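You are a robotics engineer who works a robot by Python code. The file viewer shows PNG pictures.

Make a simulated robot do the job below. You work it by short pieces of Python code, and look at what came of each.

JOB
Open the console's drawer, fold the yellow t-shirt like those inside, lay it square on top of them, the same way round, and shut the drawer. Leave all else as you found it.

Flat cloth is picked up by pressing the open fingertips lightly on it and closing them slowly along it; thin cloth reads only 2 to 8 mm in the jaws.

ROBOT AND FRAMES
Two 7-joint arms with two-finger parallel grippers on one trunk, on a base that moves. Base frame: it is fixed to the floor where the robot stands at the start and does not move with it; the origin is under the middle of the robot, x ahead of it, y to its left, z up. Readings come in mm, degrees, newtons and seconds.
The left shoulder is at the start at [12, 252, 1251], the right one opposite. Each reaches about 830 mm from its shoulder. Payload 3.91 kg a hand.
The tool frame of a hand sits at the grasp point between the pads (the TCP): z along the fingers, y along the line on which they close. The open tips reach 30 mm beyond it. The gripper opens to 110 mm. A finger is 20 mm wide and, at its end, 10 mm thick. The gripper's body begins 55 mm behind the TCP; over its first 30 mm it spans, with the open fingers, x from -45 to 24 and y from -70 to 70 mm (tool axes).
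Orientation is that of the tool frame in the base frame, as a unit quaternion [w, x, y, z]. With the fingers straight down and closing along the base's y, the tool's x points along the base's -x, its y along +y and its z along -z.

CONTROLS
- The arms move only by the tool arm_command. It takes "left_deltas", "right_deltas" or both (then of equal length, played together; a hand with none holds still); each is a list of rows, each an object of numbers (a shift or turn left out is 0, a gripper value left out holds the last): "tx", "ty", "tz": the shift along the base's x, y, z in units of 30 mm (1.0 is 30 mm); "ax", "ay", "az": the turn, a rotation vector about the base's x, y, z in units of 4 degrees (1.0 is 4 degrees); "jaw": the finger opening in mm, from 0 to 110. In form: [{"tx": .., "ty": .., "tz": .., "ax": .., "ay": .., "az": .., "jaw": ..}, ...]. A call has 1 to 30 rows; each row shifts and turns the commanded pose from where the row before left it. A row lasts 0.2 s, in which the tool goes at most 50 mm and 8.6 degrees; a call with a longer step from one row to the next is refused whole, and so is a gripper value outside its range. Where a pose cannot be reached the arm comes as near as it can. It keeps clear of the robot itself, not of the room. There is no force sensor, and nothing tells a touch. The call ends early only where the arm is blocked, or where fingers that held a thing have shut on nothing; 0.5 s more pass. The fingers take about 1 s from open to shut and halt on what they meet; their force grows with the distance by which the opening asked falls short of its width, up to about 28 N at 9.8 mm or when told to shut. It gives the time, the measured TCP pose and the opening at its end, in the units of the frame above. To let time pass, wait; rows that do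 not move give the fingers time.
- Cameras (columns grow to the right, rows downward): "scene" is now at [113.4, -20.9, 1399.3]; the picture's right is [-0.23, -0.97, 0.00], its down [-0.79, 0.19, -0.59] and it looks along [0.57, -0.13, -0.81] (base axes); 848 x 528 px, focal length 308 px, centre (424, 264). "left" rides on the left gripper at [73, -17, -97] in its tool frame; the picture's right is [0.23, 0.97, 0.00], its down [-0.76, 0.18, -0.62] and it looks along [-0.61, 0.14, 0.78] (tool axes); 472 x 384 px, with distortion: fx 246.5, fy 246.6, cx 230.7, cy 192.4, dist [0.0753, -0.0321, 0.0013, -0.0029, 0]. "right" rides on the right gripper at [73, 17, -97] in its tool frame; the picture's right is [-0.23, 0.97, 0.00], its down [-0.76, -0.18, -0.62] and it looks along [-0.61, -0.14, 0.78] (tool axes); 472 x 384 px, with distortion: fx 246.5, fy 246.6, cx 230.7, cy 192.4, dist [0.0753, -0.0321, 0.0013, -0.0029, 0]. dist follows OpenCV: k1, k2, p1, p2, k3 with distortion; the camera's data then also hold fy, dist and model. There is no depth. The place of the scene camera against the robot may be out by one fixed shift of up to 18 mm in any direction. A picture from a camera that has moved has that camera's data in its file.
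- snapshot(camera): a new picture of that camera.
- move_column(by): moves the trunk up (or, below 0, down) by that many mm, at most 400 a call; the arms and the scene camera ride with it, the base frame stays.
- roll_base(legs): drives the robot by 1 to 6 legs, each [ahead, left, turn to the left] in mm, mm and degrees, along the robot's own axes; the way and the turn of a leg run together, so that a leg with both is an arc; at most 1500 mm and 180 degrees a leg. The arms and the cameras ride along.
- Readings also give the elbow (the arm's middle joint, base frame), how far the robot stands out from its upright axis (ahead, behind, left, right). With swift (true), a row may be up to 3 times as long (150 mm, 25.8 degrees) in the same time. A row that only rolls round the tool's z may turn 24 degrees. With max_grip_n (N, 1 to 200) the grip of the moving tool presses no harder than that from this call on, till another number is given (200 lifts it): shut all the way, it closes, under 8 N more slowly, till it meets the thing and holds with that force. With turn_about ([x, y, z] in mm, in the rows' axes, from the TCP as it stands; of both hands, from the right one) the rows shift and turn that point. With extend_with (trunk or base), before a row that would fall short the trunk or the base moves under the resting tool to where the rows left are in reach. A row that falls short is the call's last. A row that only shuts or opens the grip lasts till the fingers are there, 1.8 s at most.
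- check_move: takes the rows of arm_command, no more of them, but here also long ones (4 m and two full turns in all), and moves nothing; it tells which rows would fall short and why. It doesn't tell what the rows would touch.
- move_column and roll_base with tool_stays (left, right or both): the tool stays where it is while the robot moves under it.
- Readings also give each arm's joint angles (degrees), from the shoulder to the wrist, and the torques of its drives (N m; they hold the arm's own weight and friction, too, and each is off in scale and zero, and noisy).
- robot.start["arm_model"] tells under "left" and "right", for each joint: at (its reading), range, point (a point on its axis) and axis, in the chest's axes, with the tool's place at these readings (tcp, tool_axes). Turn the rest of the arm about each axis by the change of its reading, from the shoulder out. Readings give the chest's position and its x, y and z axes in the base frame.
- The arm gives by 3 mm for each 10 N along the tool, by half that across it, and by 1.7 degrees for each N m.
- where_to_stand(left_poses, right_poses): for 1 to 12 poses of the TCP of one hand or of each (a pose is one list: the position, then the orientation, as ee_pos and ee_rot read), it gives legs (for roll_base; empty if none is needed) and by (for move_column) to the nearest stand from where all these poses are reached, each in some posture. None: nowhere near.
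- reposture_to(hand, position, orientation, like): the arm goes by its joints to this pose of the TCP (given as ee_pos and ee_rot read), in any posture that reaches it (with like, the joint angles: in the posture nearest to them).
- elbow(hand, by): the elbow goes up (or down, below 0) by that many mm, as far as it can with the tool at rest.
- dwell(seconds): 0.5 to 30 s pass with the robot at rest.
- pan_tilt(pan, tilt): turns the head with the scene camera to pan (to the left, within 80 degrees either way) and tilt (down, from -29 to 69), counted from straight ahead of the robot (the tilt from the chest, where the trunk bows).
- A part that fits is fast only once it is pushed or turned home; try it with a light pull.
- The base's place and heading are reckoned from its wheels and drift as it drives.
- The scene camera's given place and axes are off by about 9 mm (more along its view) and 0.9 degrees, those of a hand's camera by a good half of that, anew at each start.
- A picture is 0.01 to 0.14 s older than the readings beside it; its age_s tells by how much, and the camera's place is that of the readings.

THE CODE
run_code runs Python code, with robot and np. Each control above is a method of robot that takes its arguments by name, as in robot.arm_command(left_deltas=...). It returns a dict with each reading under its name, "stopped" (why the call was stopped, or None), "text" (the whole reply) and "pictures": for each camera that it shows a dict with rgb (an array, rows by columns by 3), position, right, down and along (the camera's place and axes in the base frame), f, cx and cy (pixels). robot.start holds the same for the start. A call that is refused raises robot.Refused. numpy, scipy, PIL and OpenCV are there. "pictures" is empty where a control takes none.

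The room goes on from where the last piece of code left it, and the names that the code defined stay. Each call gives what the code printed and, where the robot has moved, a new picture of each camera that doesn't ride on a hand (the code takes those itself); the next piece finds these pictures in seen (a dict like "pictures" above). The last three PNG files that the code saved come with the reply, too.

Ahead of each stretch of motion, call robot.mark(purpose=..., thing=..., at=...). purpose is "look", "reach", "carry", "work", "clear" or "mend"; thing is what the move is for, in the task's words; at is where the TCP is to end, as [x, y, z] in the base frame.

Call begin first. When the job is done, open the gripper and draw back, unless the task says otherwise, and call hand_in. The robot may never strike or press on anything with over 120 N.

Request:
begin()

```text
The code runs in /workdir/runs/start0.
time: 0.0
left_ee_pos: [427.4, 69.2, 904.8]
left_ee_rot: [0.001, -0.002, 1.0, -0.003]
left_finger_gap: 109.9
left_joint angles: [66.3, 20.9, -73.3, 94.5, 59.4, -94.9, 67.6]
left_joint torques: [16.78, -2.07, 7.84, 5.87, 0.2, -0.04, -0.1]
left_elbow: [285.1, 344.2, 1082.1]
right_ee_pos: [468.6, -293.8, 877.5]
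right_ee_rot: [0.0, -0.001, 1.0, 0.0]
right_finger_gap: 109.9
right_joint angles: [47.8, 38.3, -43.2, 90.5, 51.6, -96.9, 33.0]
right_joint torques: [15.3, 7.05, 6.17, 4.23, -0.14, -0.1, 0.27]
right_elbow: [198.0, -442.0, 1049.2]
trunk travel left (down, up): [-504.0, 11.0]
robot x, y, heading: [1.2, -0.1, -0.0]
stands out: [520.0, 280.0, 420.0, 520.0]
chest position: [-7.5, 0.0, 1254.2]
chest axes: [[0.9857, 0.0, -0.1686], [0.0, 1.0, 0.0], [0.1686, 0.0, 0.9857]]
head pan, tilt: [-13.2, 54.0]
at 0 s; pictures: scene
```

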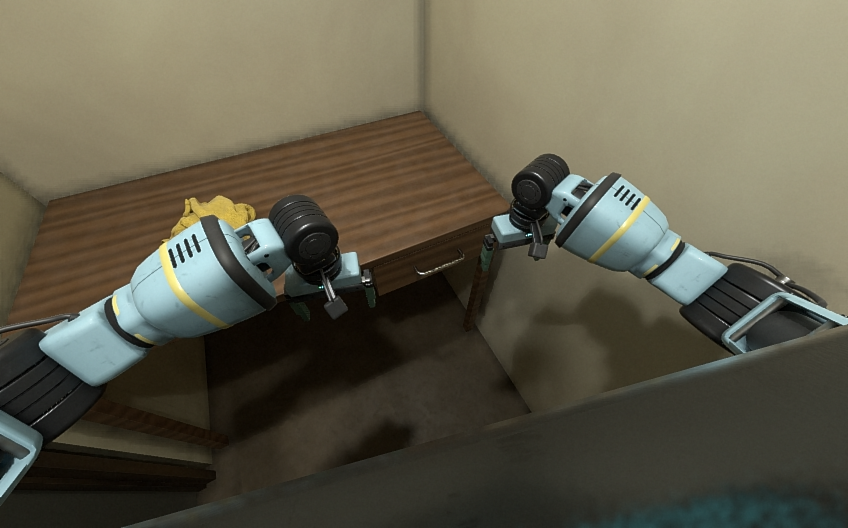

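```python
import numpy as np, cv2, json
from PIL import Image
print({k:v for k,v in robot.start.items() if k not in('pictures','text')})
def save(p,name,scale=1):
    im=Image.fromarray(p['rgb'])
    if scale!=1: im=im.resize((int(im.width*scale),int(im.height*scale)),Image.LANCZOS)
    im.save(name)
P={}
for c in ['scene','left','right']:
    r=robot.snapshot(camera=c)
    p=r['pictures'][c]; P[c]=p
    print(c,{k:v for k,v in p.items() if k!='rgb'})
    save(p,c+'.png',2)
```

```text
{'stopped': None, 'time': 0.0, 'left_ee_pos': [427.4, 69.2, 904.8], 'left_ee_rot': [0.001, -0.002, 1.0, -0.003], 'left_finger_gap': 109.9, 'left_joint angles': [66.3, 20.9, -73.3, 94.5, 59.4, -94.9, 67.6], 'left_joint torques': [16.78, -2.07, 7.84, 5.87, 0.2, -0.04, -0.1], 'left_elbow': [285.1, 344.2, 1082.1], 'right_ee_pos': [468.6, -293.8, 877.5], 'right_ee_rot': [0.0, -0.001, 1.0, 0.0], 'right_finger_gap': 109.9, 'right_joint angles': [47.8, 38.3, -43.2, 90.5, 51.6, -96.9, 33.0], 'right_joint torques': [15.3, 7.05, 6.17, 4.23, -0.14, -0.1, 0.27], 'right_elbow': [198.0, -442.0, 1049.2], 'trunk travel left (down, up)': [-504.0, 11.0], 'robot x, y, heading': [1.2, -0.1, -0.0], 'stands out': [520.0, 280.0, 420.0, 520.0], 'chest position': [-7.5, 0.0, 1254.2], 'chest axes': [[0.9857, 0.0, -0.1686], [0.0, 1.0, 0.0], [0.1686, 0.0, 0.9857]], 'head pan, tilt': [-13.2, 54.0], 'arm_model': {'left': {'at': [66.35, 20.95, -73.27, 94.5, 59.38, -94.93, 67.63], 'range': [[-66.0, 170.0], [-23.0, 147.0], [-147.0, 147.0], [2.0, 144.0], [-164.0, 164.0], [-115.0, 115.0], [-172.0, 172.0]], 'point': [[20.0, 182.0, 0.0], [20.0, 252.0, 0.0], [105.4, 287.7, -37.4], [317.6, 344.2, -120.9], [379.6, 262.3, -116.5], [455.0, 70.2, -84.1], [464.3, 69.9, -138.3]], 'axis': [[0.0, -1.0, 0.0], [0.4012, 0.0, 0.916], [-0.8555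, -0.3575, 0.3747], [-0.2899, -0.2688, -0.9185], [-0.3607, 0.9197, -0.1552], [-0.9105, -0.3833, -0.155], [-0.1703, 0.0061, 0.9854]], 'slides': [False, False, False, False, False, False, False], 'tcp': [487.3, 69.1, -271.3], 'tool_axes': [[-0.9854, -0.003, -0.1703], [-0.002, 1.0, -0.0065], [0.1703, -0.0061, -0.9854]]}, 'right': {'at': [47.78, 38.29, -43.2, 90.48, 51.61, -96.9, 33.0], 'range': [[-66.0, 170.0], [-23.0, 147.0], [-147.0, 147.0], [2.0, 144.0], [-164.0, 164.0], [-115.0, 115.0], [-172.0, 172.0]], 'point': [[20.0, -182.0, 0.0], [20.0, -252.0, 0.0], [78.0, -313.9, -52.7], [237.6, -442.1, -167.9], [333.8, -407.2, -158.2], [500.7, -293.9, -104.0], [510.0, -293.9, -158.2]], 'axis': [[0.0, -1.0, 0.0], [-0.672, 0.0, -0.7406], [0.5813, -0.6196, -0.5274], [0.1255, -0.5722, 0.8105], [0.7991, 0.5424, 0.2592], [0.5388, -0.8375, 0.0915], [0.1687, 0.0008, -0.9857]], 'slides': [False, False, False, False, False, False, False], 'tcp': [532.8, -293.8, -291.3], 'tool_axes': [[-0.9857, -0.0023, -0.1687], [-0.0024, 1.0, 0.0004], [0.1687, 0.0008, -0.9857]]}}}
scene {'position': array([ 113.4,  -20.9, 1399.3]), 'right': array([-0.2291, -0.9734,  0.    ]), 'down': array([-0.7875,  0.1853, -0.5878]), 'along': array([ 0.5722, -0.1347, -0.809 ]), 'f': 308.3, 'cx': 424.0, 'cy': 264.0, 'age_s': 0.026}
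left {'position': array([ 353.5,   52.6, 1002. ]), 'right': array([-0.2295,  0.9732, -0.0058]), 'down': array([0.7598, 0.183 , 0.6239]), 'along': array([ 0.6082,  0.1388, -0.7815]), 'f': 246.5, 'cx': 230.7, 'cy': 192.4, 'fy': 246.6, 'dist': array([ 0.0753, -0.0321,  0.0013, -0.0029,  0.    ]), 'model': 'radial', 'age_s': 0.016}
right {'position': array([ 395.6, -277.4,  974.7]), 'right': array([0.2257, 0.9742, 0.0015]), 'down': array([ 0.7615, -0.1774,  0.6234]), 'along': array([ 0.6076, -0.1396, -0.7819]), 'f': 246.5, 'cx': 230.7, 'cy': 192.4, 'fy': 246.6, 'dist': array([ 0.0753, -0.0321,  0.0013, -0.0029,  0.    ]), 'model': 'radial', 'age_s': 0.049}
at 0 s; pictures: scene.png, left.png, right.png
```

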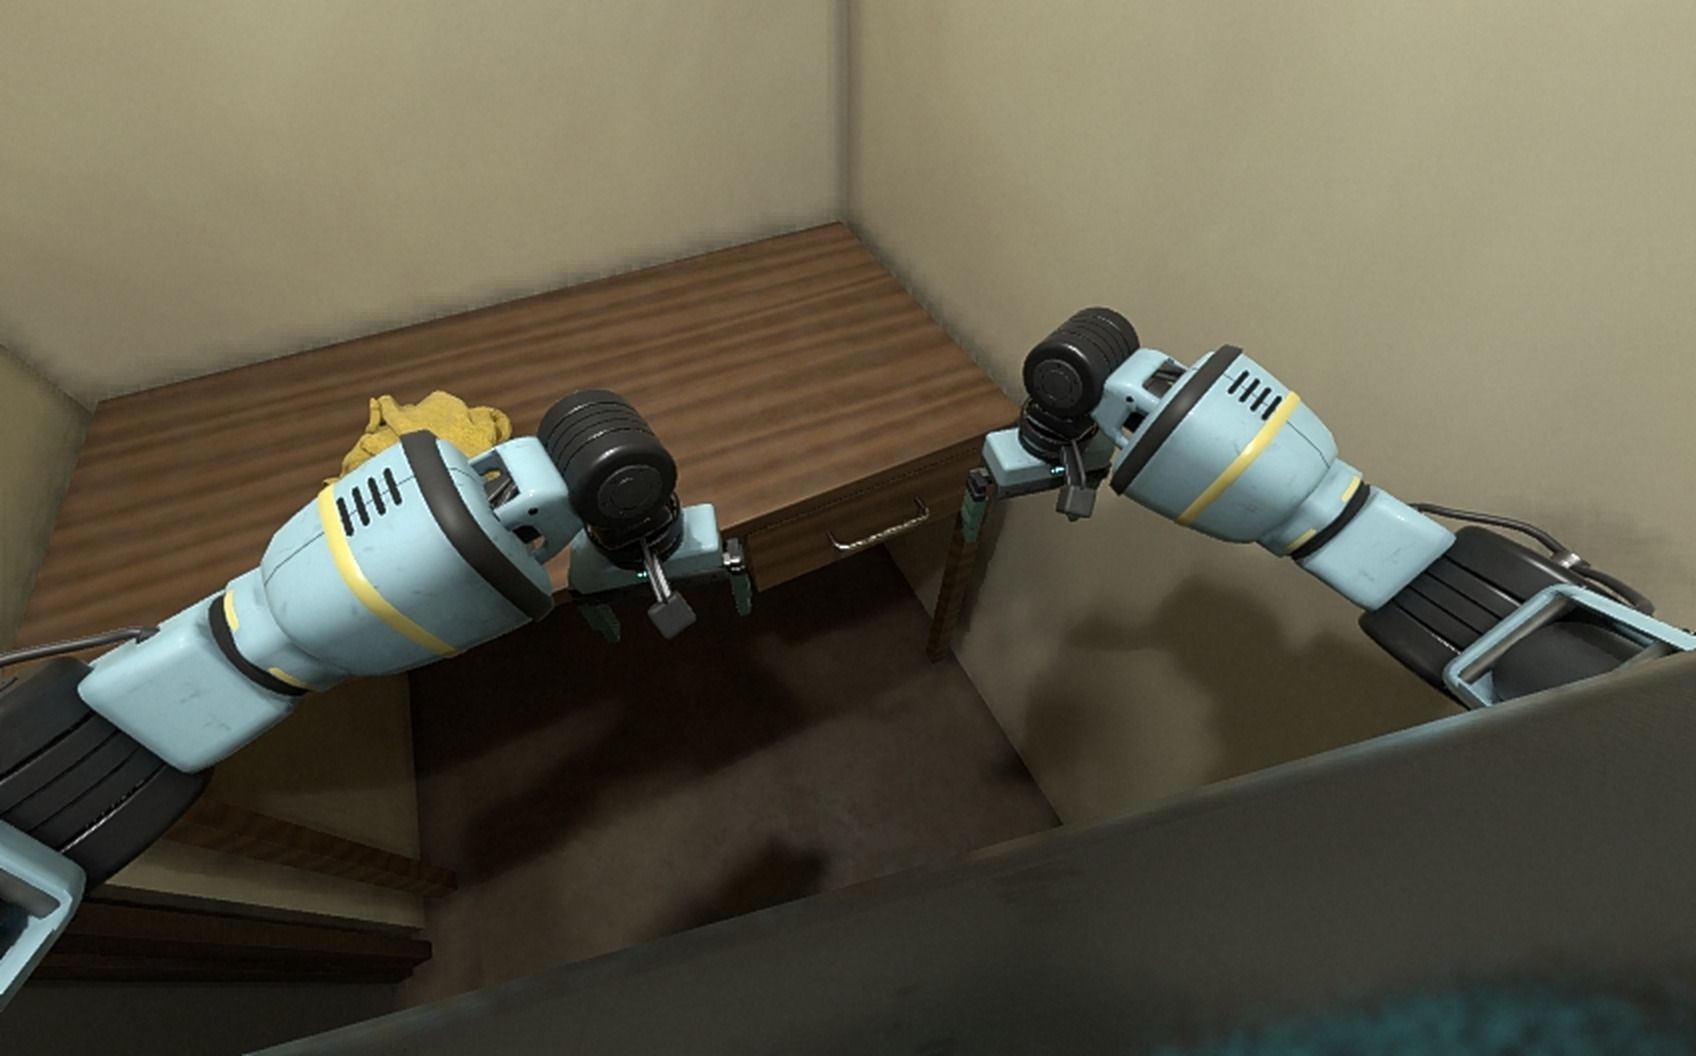

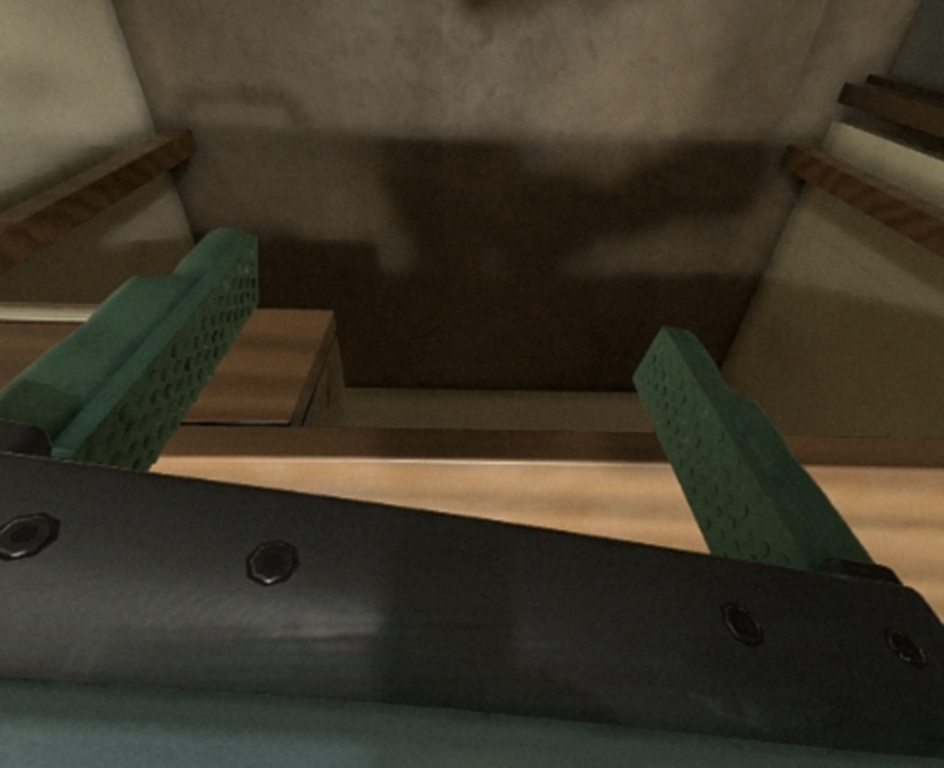

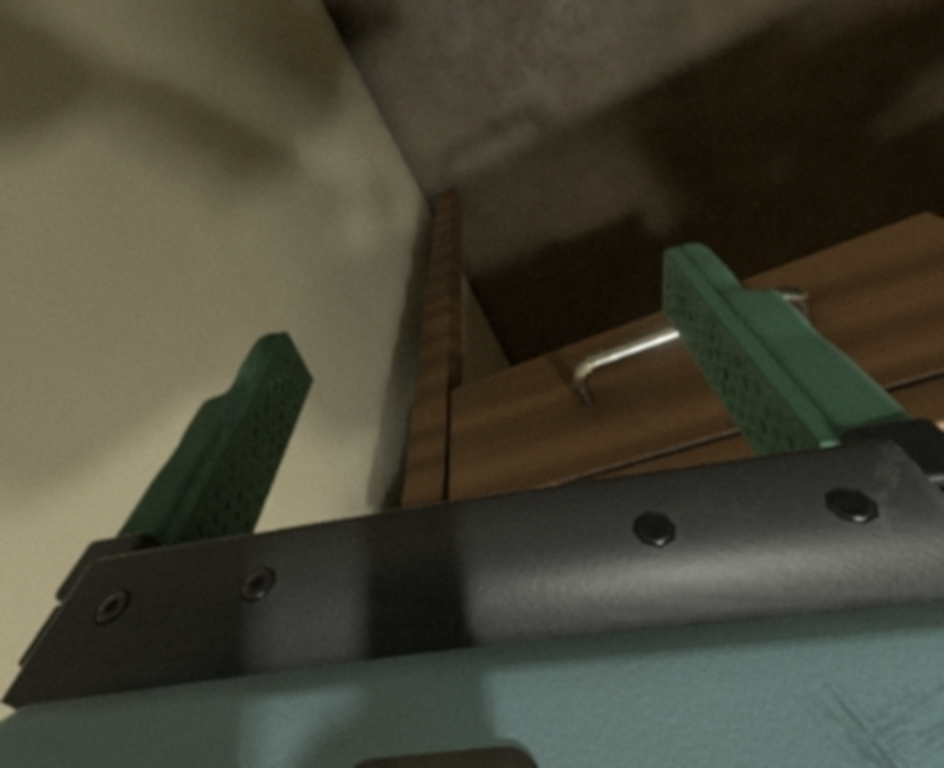

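```python
from scipy.spatial.transform import Rotation as Rot
def ray(p,u,v):
    if 'dist' in p:
        K=np.array([[p['f'],0,p['cx']],[0,p['fy'],p['cy']],[0,0,1]])
        x,y=cv2.undistortPoints(np.array([[[u,v]]],float),K,np.array(p['dist']))[0,0]
    else:
        x=(u-p['cx'])/p['f']; y=(v-p['cy'])/p['f']
    d=np.array(p['along'])+x*np.array(p['right'])+y*np.array(p['down'])
    return np.array(p['position'],float),d/np.linalg.norm(d)
def hit(p,u,v,z,ax=2):
    o,d=ray(p,u,v); return o+d*(z-o[ax])/d[ax]
def proj(p,X):
    X=np.atleast_2d(np.array(X,float))-np.array(p['position'])
    c=np.stack([X@p['right'],X@p['down'],X@p['along']],1)
    x=c[:,0]/c[:,2]; y=c[:,1]/c[:,2]
    if 'dist' in p:
        k1,k2,p1,p2,k3=p['dist']; r2=x*x+y*y; k=1+k1*r2+k2*r2*r2
        x,y=x*k+2*p1*x*y+p2*(r2+2*x*x), y*k+p1*(r2+2*y*y)+2*p2*x*y
    return np.stack([p['cx']+p['f']*x,p['cy']+p.get('fy',p['f'])*y],1)
def tri(*obs):
    A=np.zeros((3,3));b=np.zeros(3);R=[]
    for p,u,v in obs:
        o,d=ray(p,u,v);M=np.eye(3)-np.outer(d,d);A+=M;b+=M@o;R.append((o,M))
    X=np.linalg.solve(A,b)
    return X.round(1),[round(float(np.linalg.norm(M@(X-o))),1) for o,M in R]
def crop(p,box,name,s=4,gain=1):
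    a=np.clip(p['rgb'].astype(float)*gain,0,255).astype(np.uint8)
    im=Image.fromarray(a).crop(box); im=im.resize((im.width*s,im.height*s),Image.BICUBIC); im.save(name)
S,L,R=P['scene'],P['left'],P['right']
print('drawer bottom left',tri((S,759/2,591/2),(L,332/2,311/2),(R,927/2,212/2)))
print('handle R corner',tri((S,927/2,514/2),(R,579/2,370/2)))
print('handle L corner',tri((S,839/2,548/2),(R,805/2,296/2)))
print('leg R',hit(S,935/2,660/2,0),hit(R,445/2,192/2,0),hit(L,190/2,135/2,0))
print('leg L',hit(S,458/2,885/2,0),hit(L,788/2,150/2,0))
crop(S,(340,180,540,340),'a.png',6,1.6)
crop(R,(180,70,472,270),'b.png',4,1.6)
```

```text
drawer bottom left (array([580.3,  -2.9, 638.8]), [7.5, 4.7, 3.1])
handle R corner (array([ 594. , -246.3,  721.8]), [2.6, 2.6])
handle L corner (array([ 573.8, -116.2,  714. ]), [4.4, 4.4])
leg R [ 669.16116024 -368.72824724    0.        ] [ 686.39945036 -375.08094861    0.        ] [ 683.22023216 -380.17358471    0.        ]
leg L [4.31359043e+02 6.95306615e+02 2.27373675e-13] [4.54507223e+02 6.88645371e+02 1.13686838e-13]
at 0 s; pictures: a.png, b.png
```

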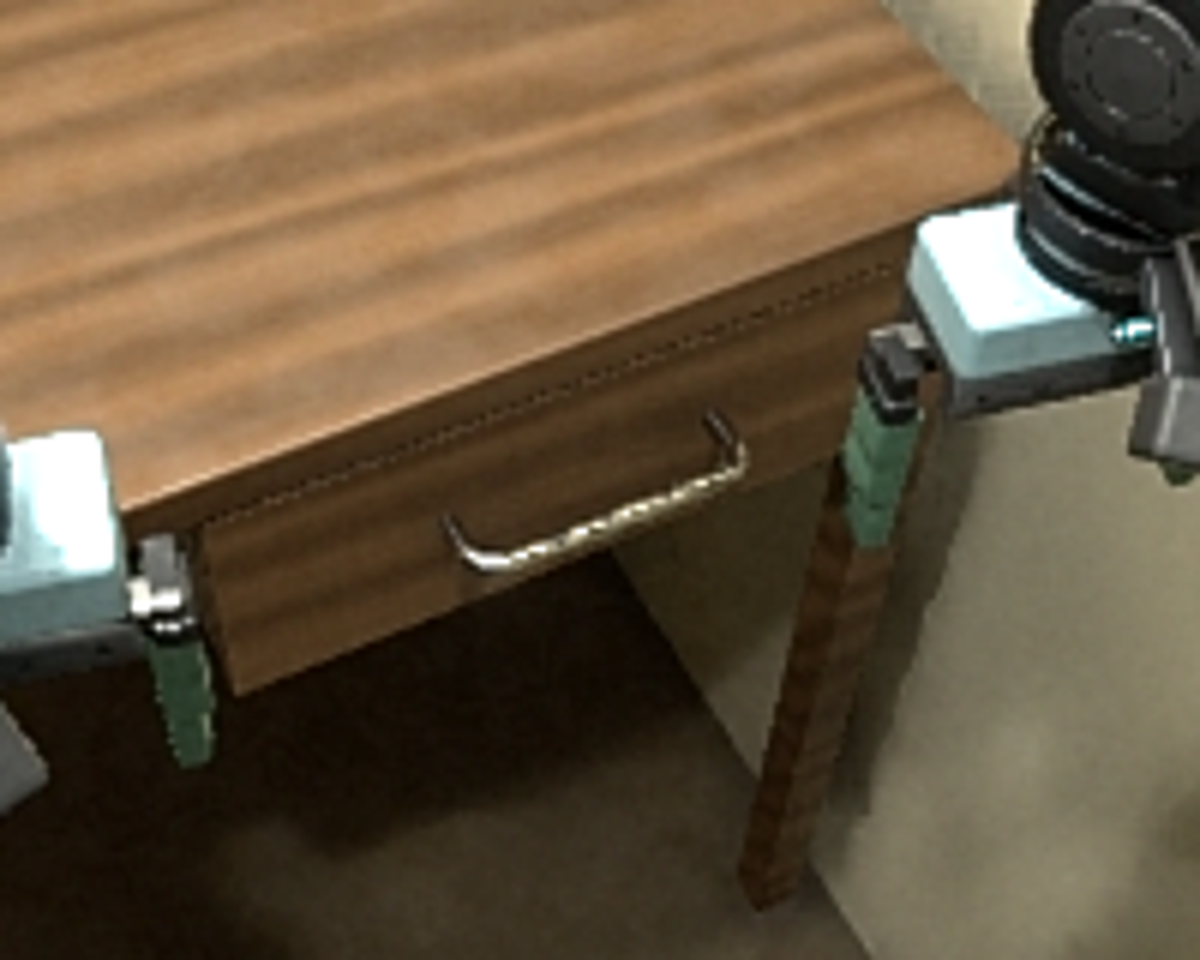

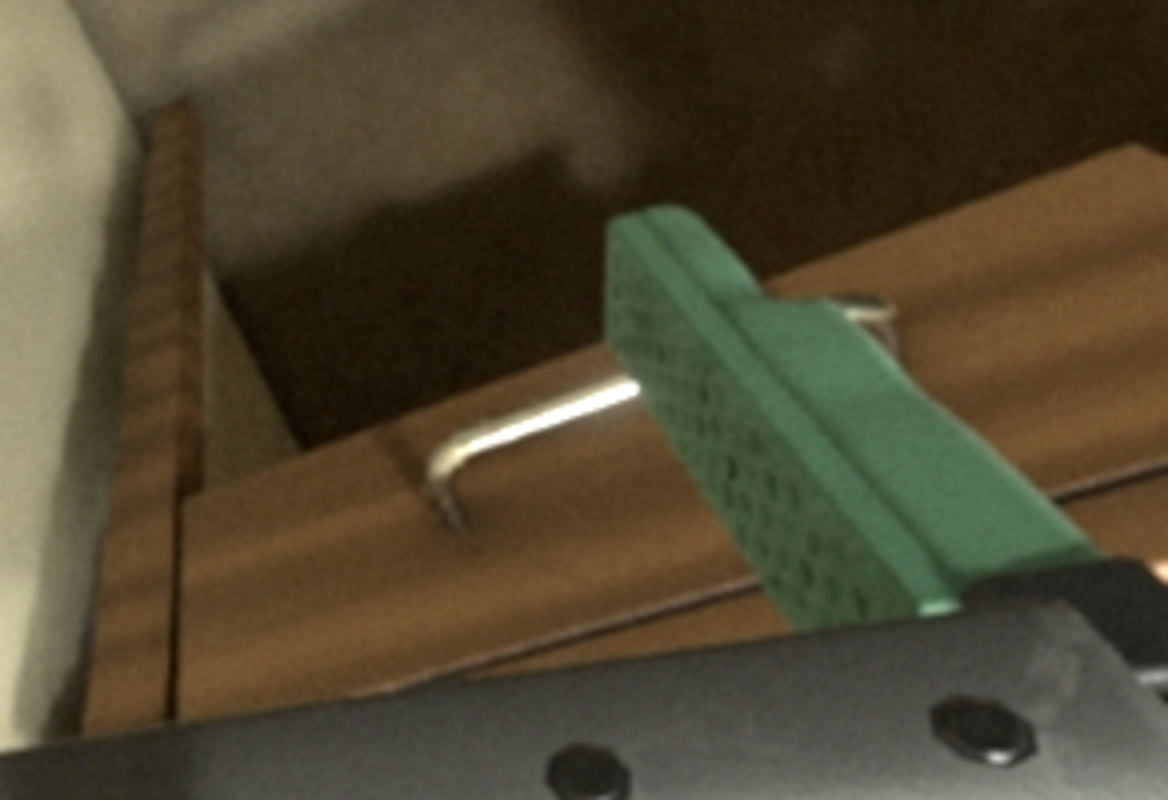

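```python
def plane(p,a,b):
    o,d1=ray(p,*a);_,d2=ray(p,*b);n=np.cross(d1,d2);n/=np.linalg.norm(n);return n,n@o
n1,c1=plane(S,(340+125/6,180+512/6),(340+1010/6,180+182/6))
n2,c2=plane(L,(160/2,457/2),(900/2,466/2))
for y in(-300,0,300):
    print(np.linalg.solve(np.array([n1,n2,[0,1,0]]),[c1,c2,y]))
for z in (760,780,800,820):
    print(z,'edgeS',hit(S,340+125/6,180+512/6,z).round(),hit(S,340+1010/6,180+182/6,z).round(),'edgeL',hit(L,80,228.5,z).round(),hit(L,450,233,z).round())
    print('  back',hit(S,420,111,z).round(),hit(S,49.5,201,z).round(),'left edge',hit(S,8,322,z).round(), 'shirt',hit(S,210,215,z).round())
```

```text
[ 609.41333757 -300.          841.779078  ]
[541.92164411   0.         841.66986131]
[474.42995064 300.         841.56064461]
760 edgeS [598.  31. 760.] [ 698. -413.  760.] edgeL [653. -92. 760.] [540. 407. 760.]
  back [1307. -285.  760.] [1052.  916.  760.] left edge [623. 823. 760.] shirt [879. 436. 760.]
780 edgeS [583.  29. 780.] [ 680. -401.  780.] edgeL [628. -80. 780.] [525. 378. 780.]
  back [1270. -277.  780.] [1023.  887.  780.] left edge [607. 796. 780.] shirt [855. 422. 780.]
800 edgeS [568.  27. 800.] [ 662. -388.  800.] edgeL [603. -68. 800.] [509. 348. 800.]
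  back [1233. -269.  800.] [993. 858. 800.] left edge [591. 770. 800.] shirt [831. 407. 800.]
820 edgeS [553.  26. 820.] [ 643. -376.  820.] edgeL [579. -56. 820.] [494. 319. 820.]
  back [1195. -261.  820.] [964. 828. 820.] left edge [575. 744. 820.] shirt [807. 393. 820.]
at 0 s; pictures: none, as the robot has not moved
```

```python
robot.mark(purpose='look',thing='console and the room beside it',at=[427,69,905])
r=robot.pan_tilt(pan=40,tilt=45)
print(r['text'])
S2=r['pictures']['scene']; print({k:v for k,v in S2.items() if k!='rgb'})
crop(S2,(0,0,848,528),'a.png',2,1.4)
```

```text
time: 1.6
left_ee_pos: [427.4, 69.1, 904.8]
left_ee_rot: [0.001, -0.002, 1.0, -0.003]
left_finger_gap: 109.9
left_joint angles: [66.3, 20.9, -73.3, 94.5, 59.4, -94.9, 67.6]
left_joint torques: [17.11, -1.8, 8.02, 5.75, 0.25, -0.02, -0.16]
left_elbow: [285.1, 344.2, 1082.1]
right_ee_pos: [468.6, -293.8, 877.5]
right_ee_rot: [0.0, -0.001, 1.0, 0.0]
right_finger_gap: 109.9
right_joint angles: [47.8, 38.3, -43.2, 90.5, 51.6, -96.9, 33.0]
right_joint torques: [15.09, 7.12, 6.19, 4.43, -0.2, -0.06, 0.16]
right_elbow: [198.0, -442.0, 1049.2]
trunk travel left (down, up): [-504.0, 11.0]
robot x, y, heading: [1.2, -0.1, -0.0]
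stands out: [520.0, 280.0, 420.0, 520.0]
chest position: [-7.5, 0.0, 1254.2]
chest axes: [[0.9857, 0.0, -0.1686], [0.0, 1.0, 0.0], [0.1686, 0.0, 0.9857]]
head pan, tilt: [39.9, 45.1]
Traceback (most recent call last):
  File "code4", line 5, in <module>
    S2=r['pictures']['scene']; print({k:v for k,v in S2.items() if k!='rgb'})
       ~~~~~~~~~~~~~^^^^^^^^^
KeyError: 'scene'
at 2 s; pictures: scene
```

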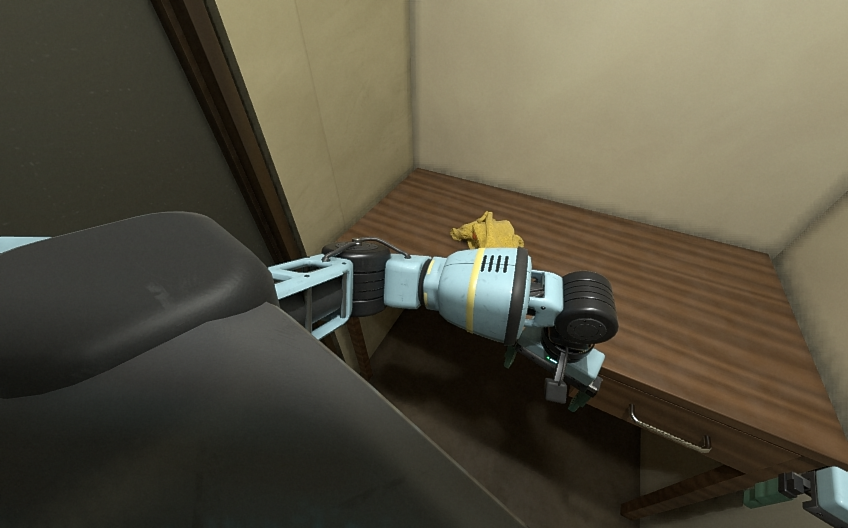

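```python
S2=seen['scene']; print({k:v for k,v in S2.items() if k!='rgb'})
th=np.radians(12.6)
U=np.array([np.cos(th),np.sin(th),0]);V=np.array([-np.sin(th),np.cos(th),0]);Z=np.array([0,0,1.])
def T(X): X=np.array(X,float); return np.array([X@U,X@V,X[2]]).round(0)
def B(u,v,z): return u*U+v*V+z*Z
for z in (800,820,840):
    print(z,'BL',T(hit(S2,417,168,z)),T(hit(S,49.5,201,z)),'BR',T(hit(S2,769,254,z)),T(hit(S,420,111,z)),'FR',T(hit(S2,846,462,z)),T(hit(S,340+1020/6,180+165/6,z)),'front',T(hit(S2,610,372,z)),T(hit(S,340+125/6,180+512/6,z)),T(hit(L,80,228.5,z)),T(hit(L,450,233,z)))
print('legs',T(hit(S,935/2,660/2,0)),T(hit(R,445/2,192/2,0)),T(hit(L,190/2,135/2,0)),T(hit(S,458/2,885/2,0)),T(hit(L,788/2,150/2,0)))
print('right wall floor',T(hit(S,530,412,0)),T(hit(S,475,322,0)),T(hit(R,162,0,0)),T(hit(L,55,0,0)),T(hit(L,95,118,0)))
print('left wall floor',T(hit(S,208,390,0)),T(hit(S,212,465,0)),T(hit(S,215,475,0)),T(hit(S,198,500,0)),T(hit(L,361,182,0)),T(hit(L,418,60,0)),T(hit(L,420,45,0)),T(hit(L,458,0,0)))
print('back wall floor',T(hit(L,175,194,0)),T(hit(L,320,196,0)),T(hit(R,256,182,0)))
print('handle',tri((S2,633,417),(S,839/2,548/2),(R,805/2,296/2)),tri((S2,707,449),(S,927/2,514/2),(R,579/2,370/2)))
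crop(S2,(420,180,848,528),'a.png',4,1.4)
```

```text
{'position': array([ 103.6,   66.1, 1414.5]), 'right': array([ 0.6417, -0.7669,  0.    ]), 'down': array([-0.5431, -0.4544, -0.7061]), 'along': array([ 0.5415,  0.4531, -0.7081]), 'f': 308.3, 'cx': 424.0, 'cy': 264.0, 'age_s': 0.013}
800 BL [1139.  603.  800.] [1156.  620.  800.] BR [1157. -550.  800.] [1144. -531.  800.] FR [ 566. -540.  800.] [ 568. -534.  800.] front [ 555. -168.  800.] [560. -97. 800.] [ 574. -198.  800.] [573. 229. 800.]
820 BL [1105.  584.  820.] [1121.  598.  820.] BR [1123. -530.  820.] [1110. -515.  820.] FR [ 551. -521.  820.] [ 553. -518.  820.] front [ 541. -161.  820.] [545. -95. 820.] [ 552. -181.  820.] [552. 204. 820.]
840 BL [1072.  566.  840.] [1086.  576.  840.] BR [1089. -511.  840.] [1075. -499.  840.] FR [ 537. -502.  840.] [ 537. -501.  840.] front [ 527. -154.  840.] [530. -94. 840.] [ 531. -164.  840.] [530. 178. 840.]
legs [ 573. -506.    0.] [ 588. -516.    0.] [ 584. -520.    0.] [573. 584.   0.] [594. 573.   0.]
right wall floor [ 144. -554.    0.] [ 593. -561.    0.] [ 259. -555.    0.] [ 395. -578.    0.] [ 773. -584.    0.]
left wall floor [822. 646.   0.] [522. 650.   0.] [483. 642.   0.] [430. 703.   0.] [1080.  622.    0.] [545. 636.   0.] [499. 620.  -0.] [375. 681.   0.]
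back wall floor [1172. -312.    0.] [1172.  444.    0.] [1022. -552.    0.]
handle (array([ 567.4, -120.4,  722.3]), [4.8, 6.7, 5.0]) (array([ 587.9, -246.8,  731. ]), [3.0, 4.7, 1.9])
at 2 s; pictures: a.png
```

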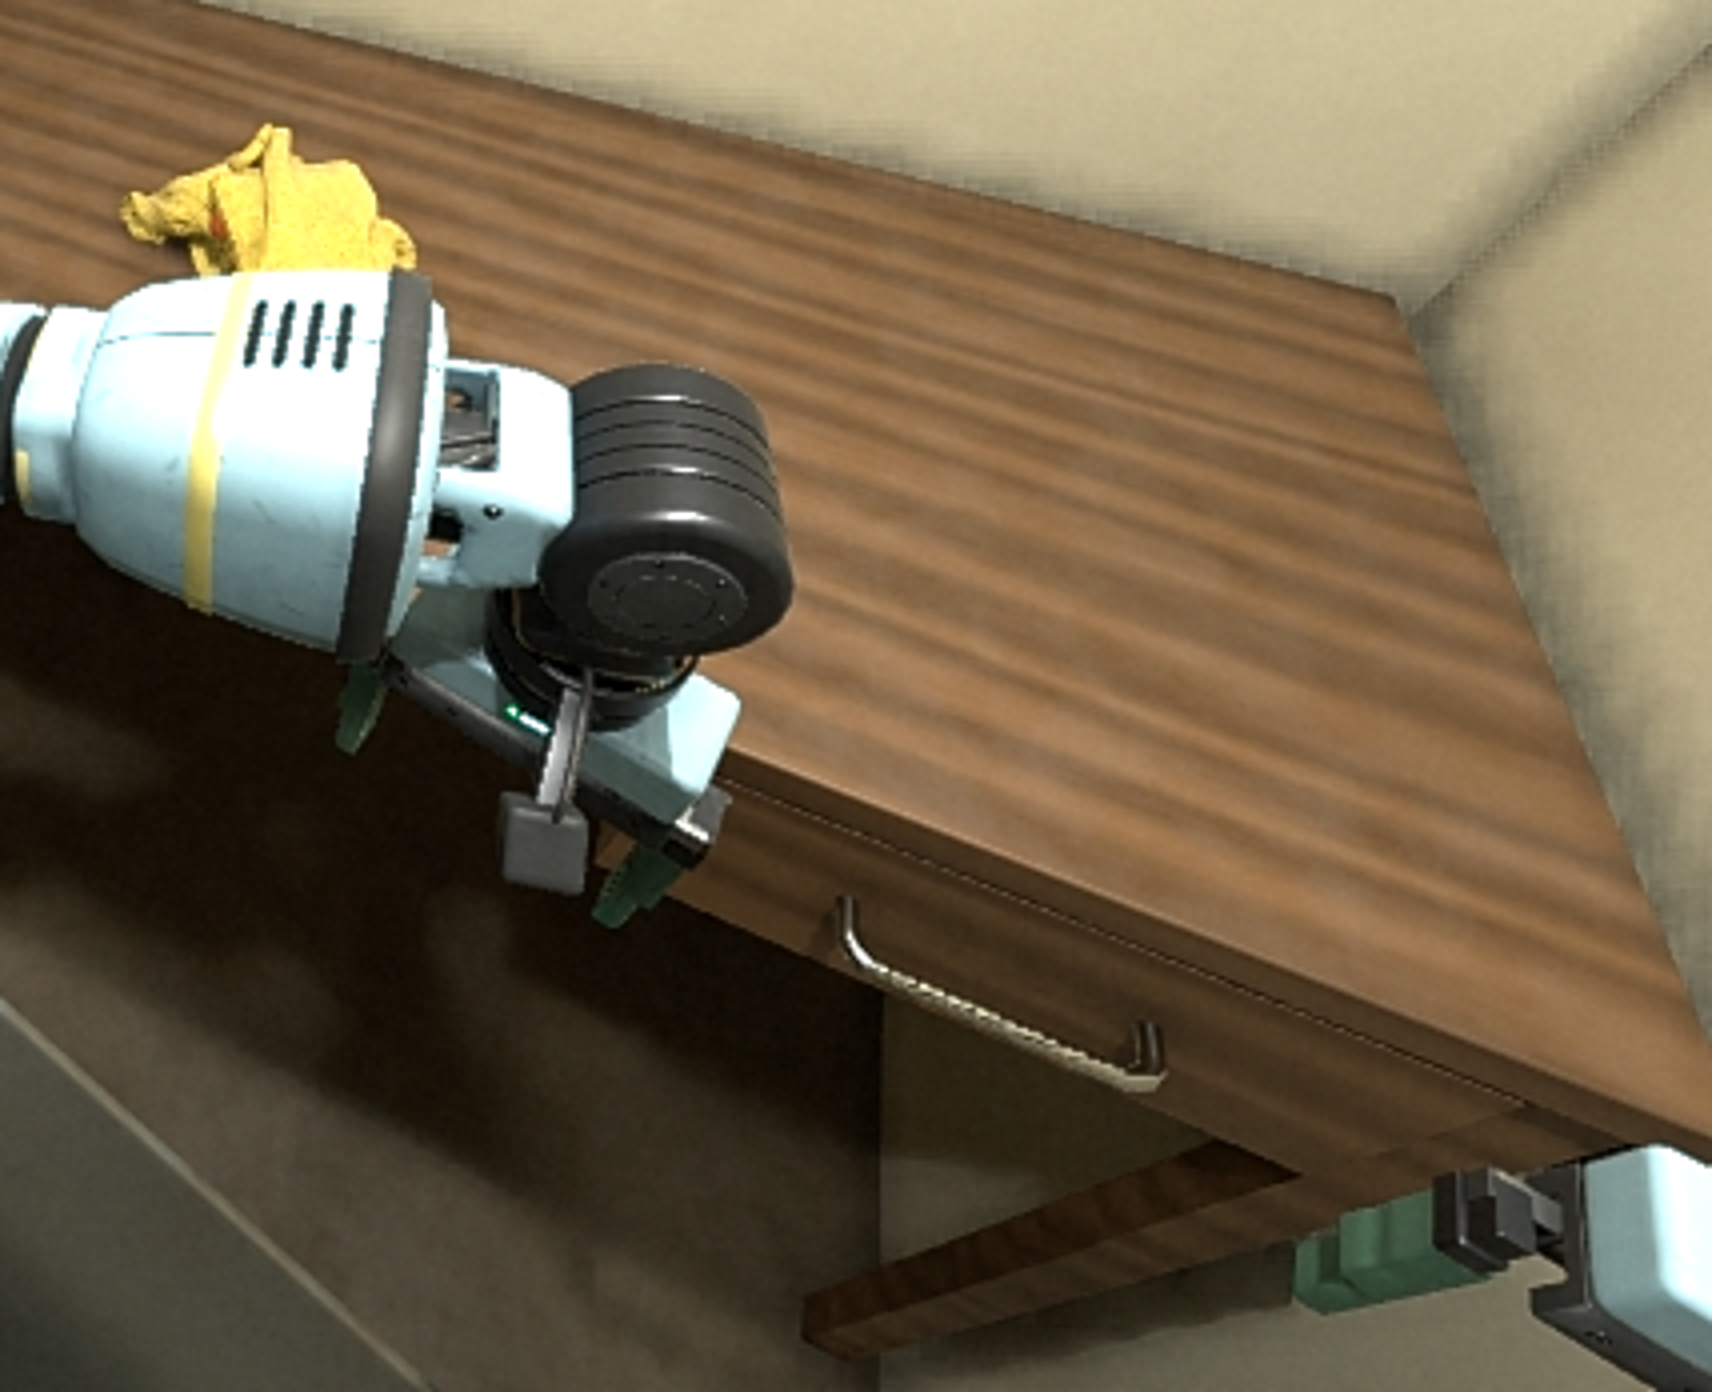

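```python
def q2R(q): return Rot.from_quat([q[1],q[2],q[3],q[0]])
def R2q(Rr): x,y,z,w=Rr.as_quat(); return [float(w),float(x),float(y),float(z)]
def frame(zd,yd):
    zd=np.array(zd,float);zd/=np.linalg.norm(zd);yd=np.array(yd,float);yd-=zd*(yd@zd);yd/=np.linalg.norm(yd)
    return Rot.from_matrix(np.stack([np.cross(yd,zd),yd,zd],1))
def row(dp,dr,jaw=None):
    d=dict(tx=float(dp[0]/30),ty=float(dp[1]/30),tz=float(dp[2]/30))
    rv=np.degrees(dr.as_rotvec())/4
    d.update(ax=float(rv[0]),ay=float(rv[1]),az=float(rv[2]))
    if jaw is not None: d['jaw']=float(jaw)
    return d
st=r
for x in (550,600,650,700,750):
    c=robot.check_move(left_deltas=[row(np.array([x,150,830])-st['left_ee_pos'],Rot.identity())])
    print(x,c['text'])
dn=frame([0,0,-1],V)
for u in (700,800,900,1000,1080):
    w=robot.where_to_stand(left_poses=[list(B(u,220,830))+R2q(dn)],right_poses=[list(B(u,-100,830))+R2q(dn)])
    print(u,w['text'])
```

```text
550 every row is in reach
600 every row is in reach
650 left hand would fall short: row 1 (row 1: the arm is stretched; short by 48.0 mm and 0.0 degrees; the last pose is in reach with the trunk moved by -150.0 mm; with extend_with the robot looks for a place from which the rows are in reach)
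700 left hand would fall short: row 1 (row 1: the arm is stretched; short by 99.0 mm and 0.0 degrees; the last pose is in reach with the trunk moved by -150.0 mm; with extend_with the robot looks for a place from which the rows are in reach)
750 left hand would fall short: row 1 (row 1: the arm is stretched; short by 149.0 mm and 0.0 degrees; no clear posture reaches the last pose from here; it does with the base 100.0 mm ahead and 0.0 to the left and the trunk moved by -150.0; with extend_with the robot looks for a place from which the rows are in reach)
700 legs: [[225.0, 75.0, 0.0]]
by: -100.0
800 legs: [[300.0, 150.0, 0.0]]
by: -100.0
900 legs: [[375.0, 225.0, 0.0]]
by: -100.0
1000 legs: [[450.0, 300.0, 0.0]]
by: -100.0
1080 legs: [[525.0, 150.0, 0.0], [0.0, 0.0, 15.0]]
by: -100.0
at 2 s; pictures: scene
```

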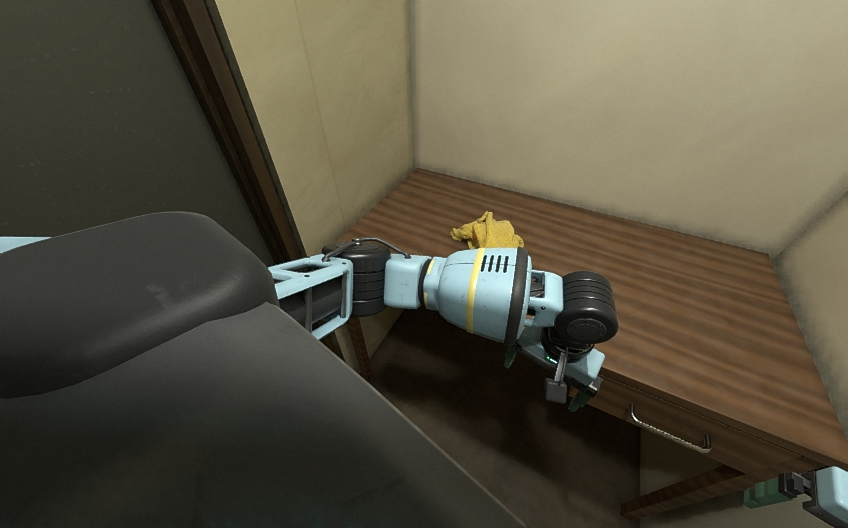

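```python
def show(r,keys=('time','stopped','left_ee_pos','left_ee_rot','left_finger_gap','left_joint angles','left_elbow','right_ee_pos','right_ee_rot','right_finger_gap','right_joint angles','right_elbow','robot x, y, heading','stands out','chest position','chest axes','trunk travel left (down, up)')):
    for k in keys:
        if k in r: print(k,r[k], ('T',T(r[k])) if k.endswith(('pos','elbow','position')) else '')
robot.mark(purpose='reach',thing="console's drawer",at=list(B(470,-224,877)))
st=robot.roll_base(legs=[[-8,70,12.6]])
st=robot.pan_tilt(pan=-10,tilt=52)
show(st)
for c in ['scene','left','right']:
    P[c]=robot.snapshot(camera=c)['pictures'][c]
    save(P[c],c+'.png',2)
S3,L3,R3=P['scene'],P['left'],P['right']
```

```text
time 5.0 
stopped None 
left_ee_pos [387.6, 226.5, 904.7] ('T', array([428., 136., 905.]))
left_ee_rot [0.001, -0.108, 0.994, -0.002] 
left_finger_gap 109.9 
left_joint angles [66.3, 21.0, -73.3, 94.5, 59.4, -94.9, 67.6] 
left_elbow [191.1, 465.0, 1082.0] ('T', array([ 288.,  412., 1082.]))
right_ee_pos [504.8, -119.6, 877.4] ('T', array([ 467., -227.,  877.]))
right_ee_rot [0.0, -0.107, 0.994, 0.0] 
right_finger_gap 109.9 
right_joint angles [47.8, 38.3, -43.2, 90.5, 51.6, -96.9, 33.0] 
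right_elbow [272.0, -321.0, 1049.1] ('T', array([ 195., -373., 1049.]))
robot x, y, heading [-13.8, 66.3, 12.3] 
stands out [520.0, 280.0, 420.0, 520.0] 
chest position [-22.7, 67.2, 1254.3] ('T', array([  -7.,   71., 1254.]))
chest axes [[0.9635, 0.2081, -0.1686], [-0.2111, 0.9775, 0.0], [0.1648, 0.0356, 0.9857]] 
trunk travel left (down, up) [-504.0, 11.0]
at 5 s; pictures: scene, scene.png, left.png, right.png
```

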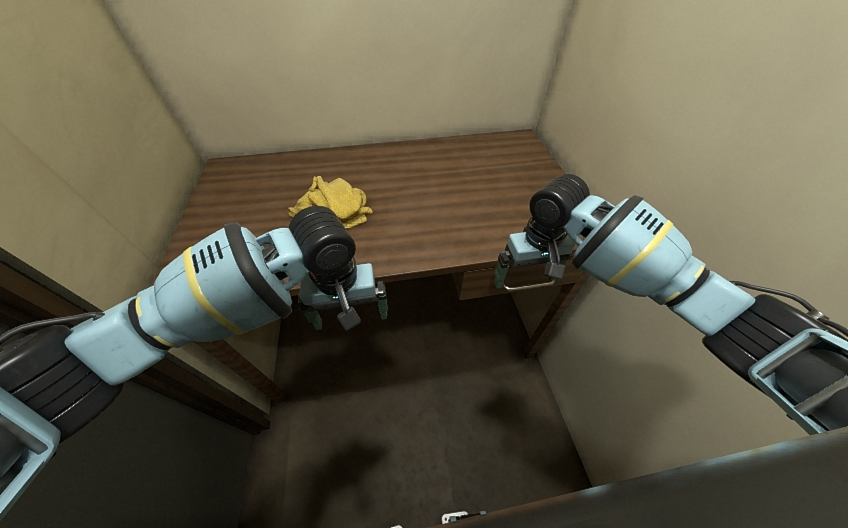

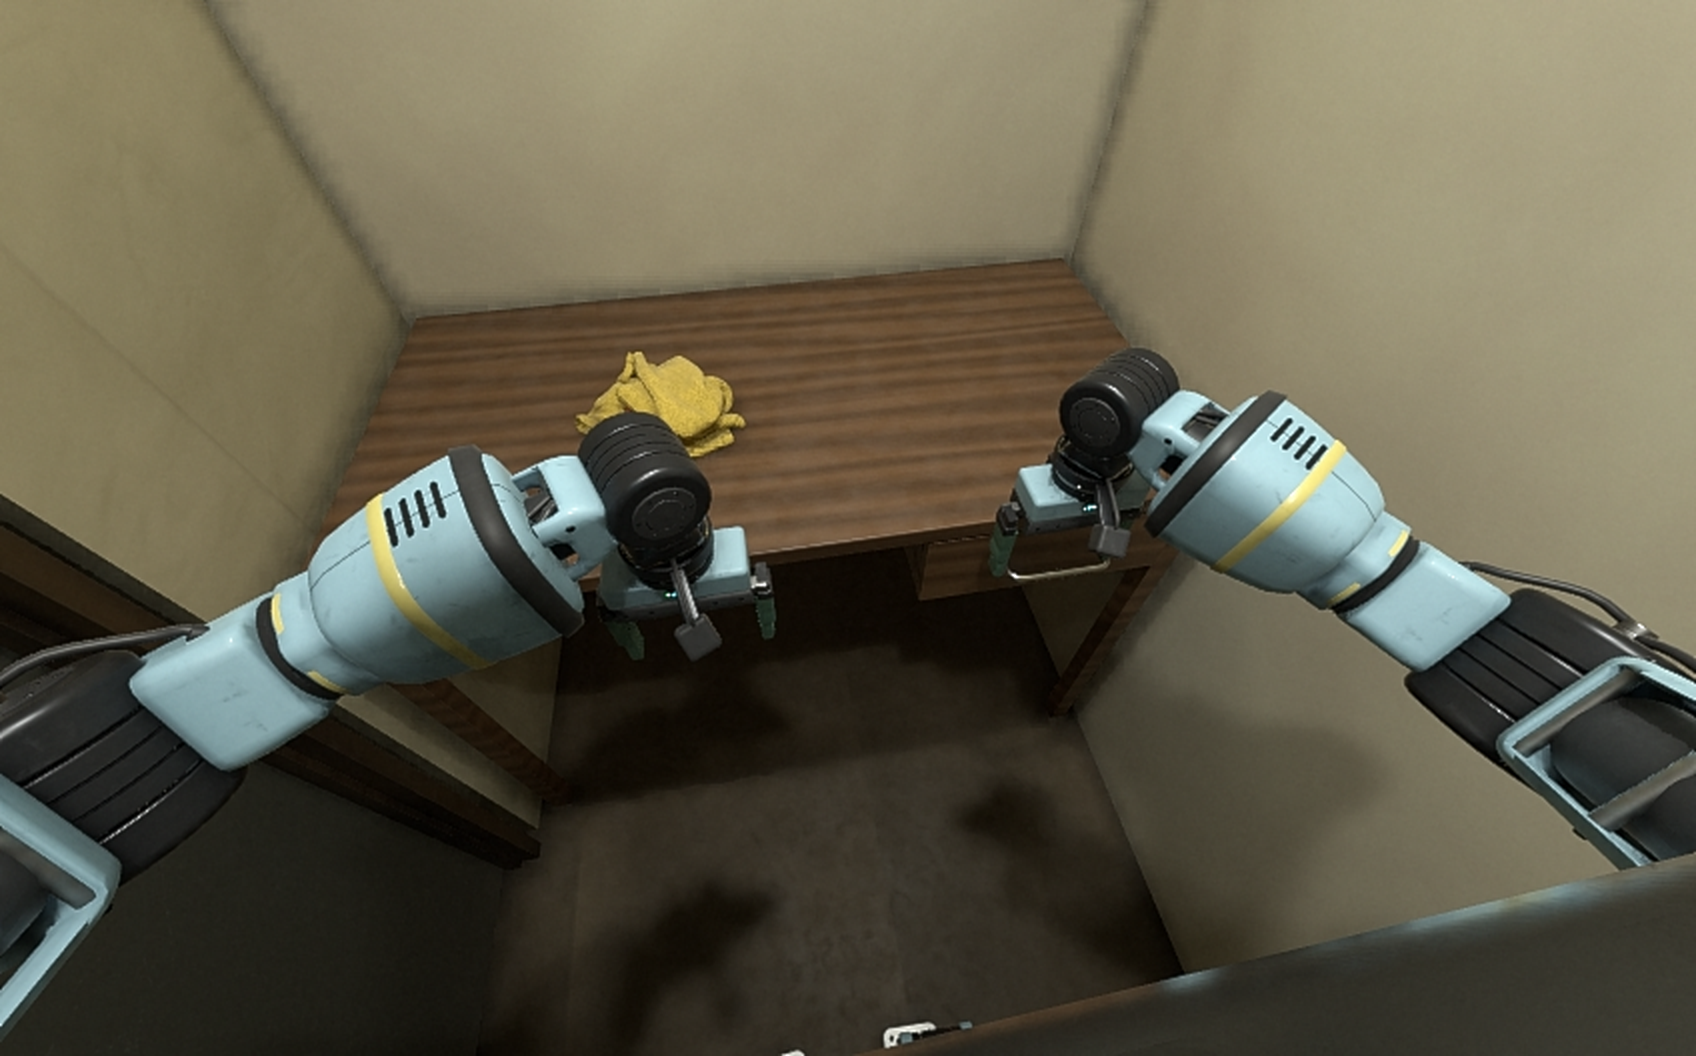

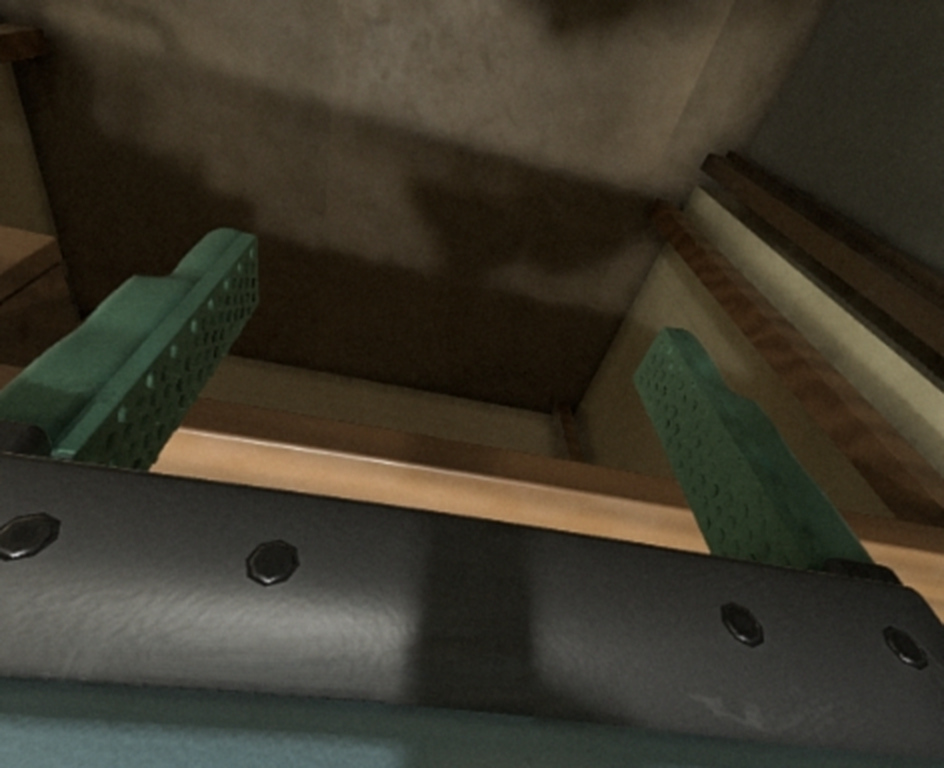

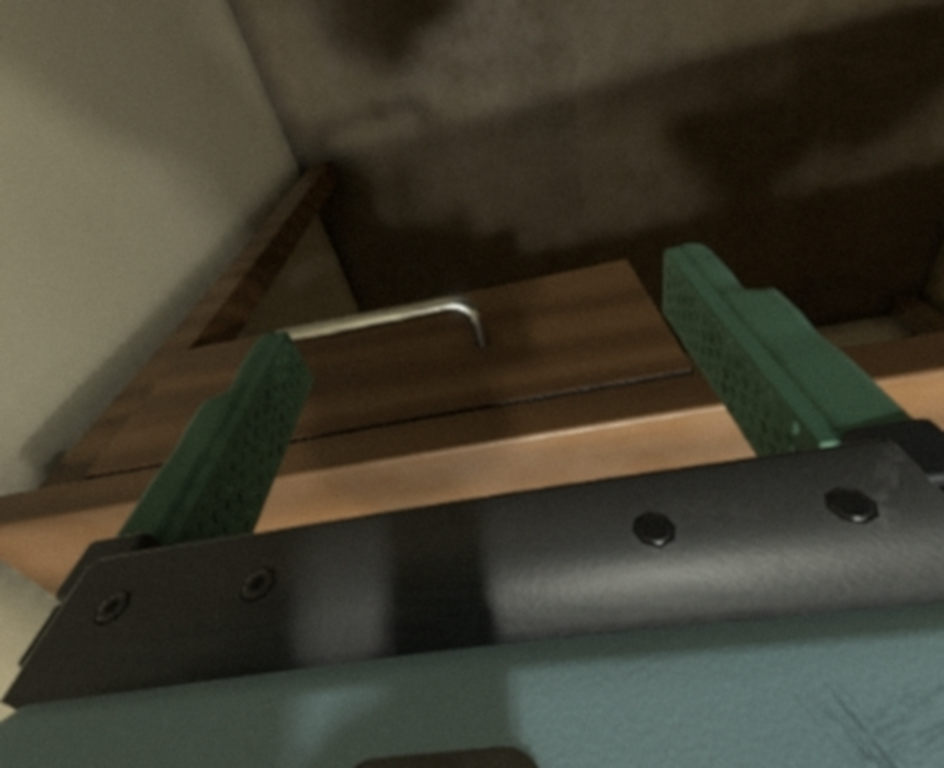

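```python
def TT(x): return T(x[0]),x[1]
print('drawer BL',TT(tri((S,759/2,591/2),(L,332/2,311/2),(R,927/2,212/2),(R3,627/2,260/2),(S3,921/2,600/2),(L3,55/2,238/2))))
print('drawer BL hands',TT(tri((L,332/2,311/2),(R,927/2,212/2),(R3,627/2,260/2),(L3,55/2,238/2))))
print('drawer TL',TT(tri((L,292/2,424/2),(R3,692/2,372/2),(S3,928/2,545/2),(S,340+203/6,180+527/6))))
print('drawer TL hands',TT(tri((L,292/2,424/2),(R3,692/2,372/2))))
print('handle L base',TT(tri((S,340+447/6,180+517/6),(S2,420+847/4,180+900/4),(R3,482/2,346/2))))
print('handle R base',TT(tri((S,340+712/6,180+412/6),(S2,420+1145/4,180+1026/4),(R,180+458/4,70+530/4))))
print('handle L corner',TT(tri((R3,468/2,305/2),(R,180+885/4,70+310/4),(S3,1015/2,577/2),(S2,633,419))))
for z in (790,800,810,820):
    print(z,T(hit(S3,376,278.5,z)),T(hit(S3,496,261,z)),T(hit(L3,90,214,z)),T(hit(L3,340,254,z)),T(hit(R3,150,237.5,z)),T(hit(R3,355,203,z)),T(hit(R3,460,187,z)),'back',T(hit(S3,207,159.5,z)),T(hit(S3,531.5,129.5,z)))
print(T(hit(S3,445,517,200)),T(hit(S3,445,517,400)),T(hit(S3,445,517,700)),T(hit(S3,396,526,200)),T(hit(S3,396,526,700)))
crop(S3,(270,160,390,240),'a.png',10,1.2)
crop(S3,(360,478,520,528),'b.png',8,1.5)
```

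```text
drawer BL (array([ 562., -131.,  645.]), [9.0, 3.2, 4.1, 4.7, 8.1, 4.6])
drawer BL hands (array([ 565., -133.,  646.]), [1.2, 2.2, 2.4, 1.8])
drawer TL (array([ 563., -129.,  774.]), [6.0, 5.0, 6.4, 4.7])
drawer TL hands (array([ 571., -131.,  773.]), [1.2, 1.2])
handle L base (array([ 541., -232.,  745.]), [4.6, 3.9, 5.8])
handle R base (array([ 548., -371.,  732.]), [4.6, 3.3, 2.9])
handle L corner (array([ 525., -243.,  725.]), [7.7, 4.8, 5.2, 5.4])
790 [565.  91. 790.] [ 565. -214.  790.] [587.   6. 790.] [589. 324. 790.] [ 578. -345.  790.] [ 578. -128.  790.] [579. -38. 790.] back [1168.  619.  790.] [1157. -553.  790.]
800 [558.  90. 800.] [ 558. -209.  800.] [576.  11. 800.] [578. 314. 800.] [ 568. -338.  800.] [ 568. -133.  800.] [569. -47. 800.] back [1151.  610.  800.] [1140. -543.  800.]
810 [550.  90. 810.] [ 550. -205.  810.] [565.  17. 810.] [567. 305. 810.] [ 558. -330.  810.] [ 558. -137.  810.] [559. -57. 810.] back [1134.  601.  810.] [1123. -533.  810.]
820 [543.  89. 820.] [ 543. -200.  820.] [554.  22. 820.] [556. 295. 820.] [ 548. -323.  820.] [ 548. -141.  820.] [549. -66. 820.] back [1117.  592.  820.] [1106. -523.  820.]
[ 77.  -4. 200.] [ 84.   6. 400.] [ 94.  20. 700.] [ 83. 144. 200.] [ 97. 107. 700.]
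at 5 s; pictures: a.png, b.png
```

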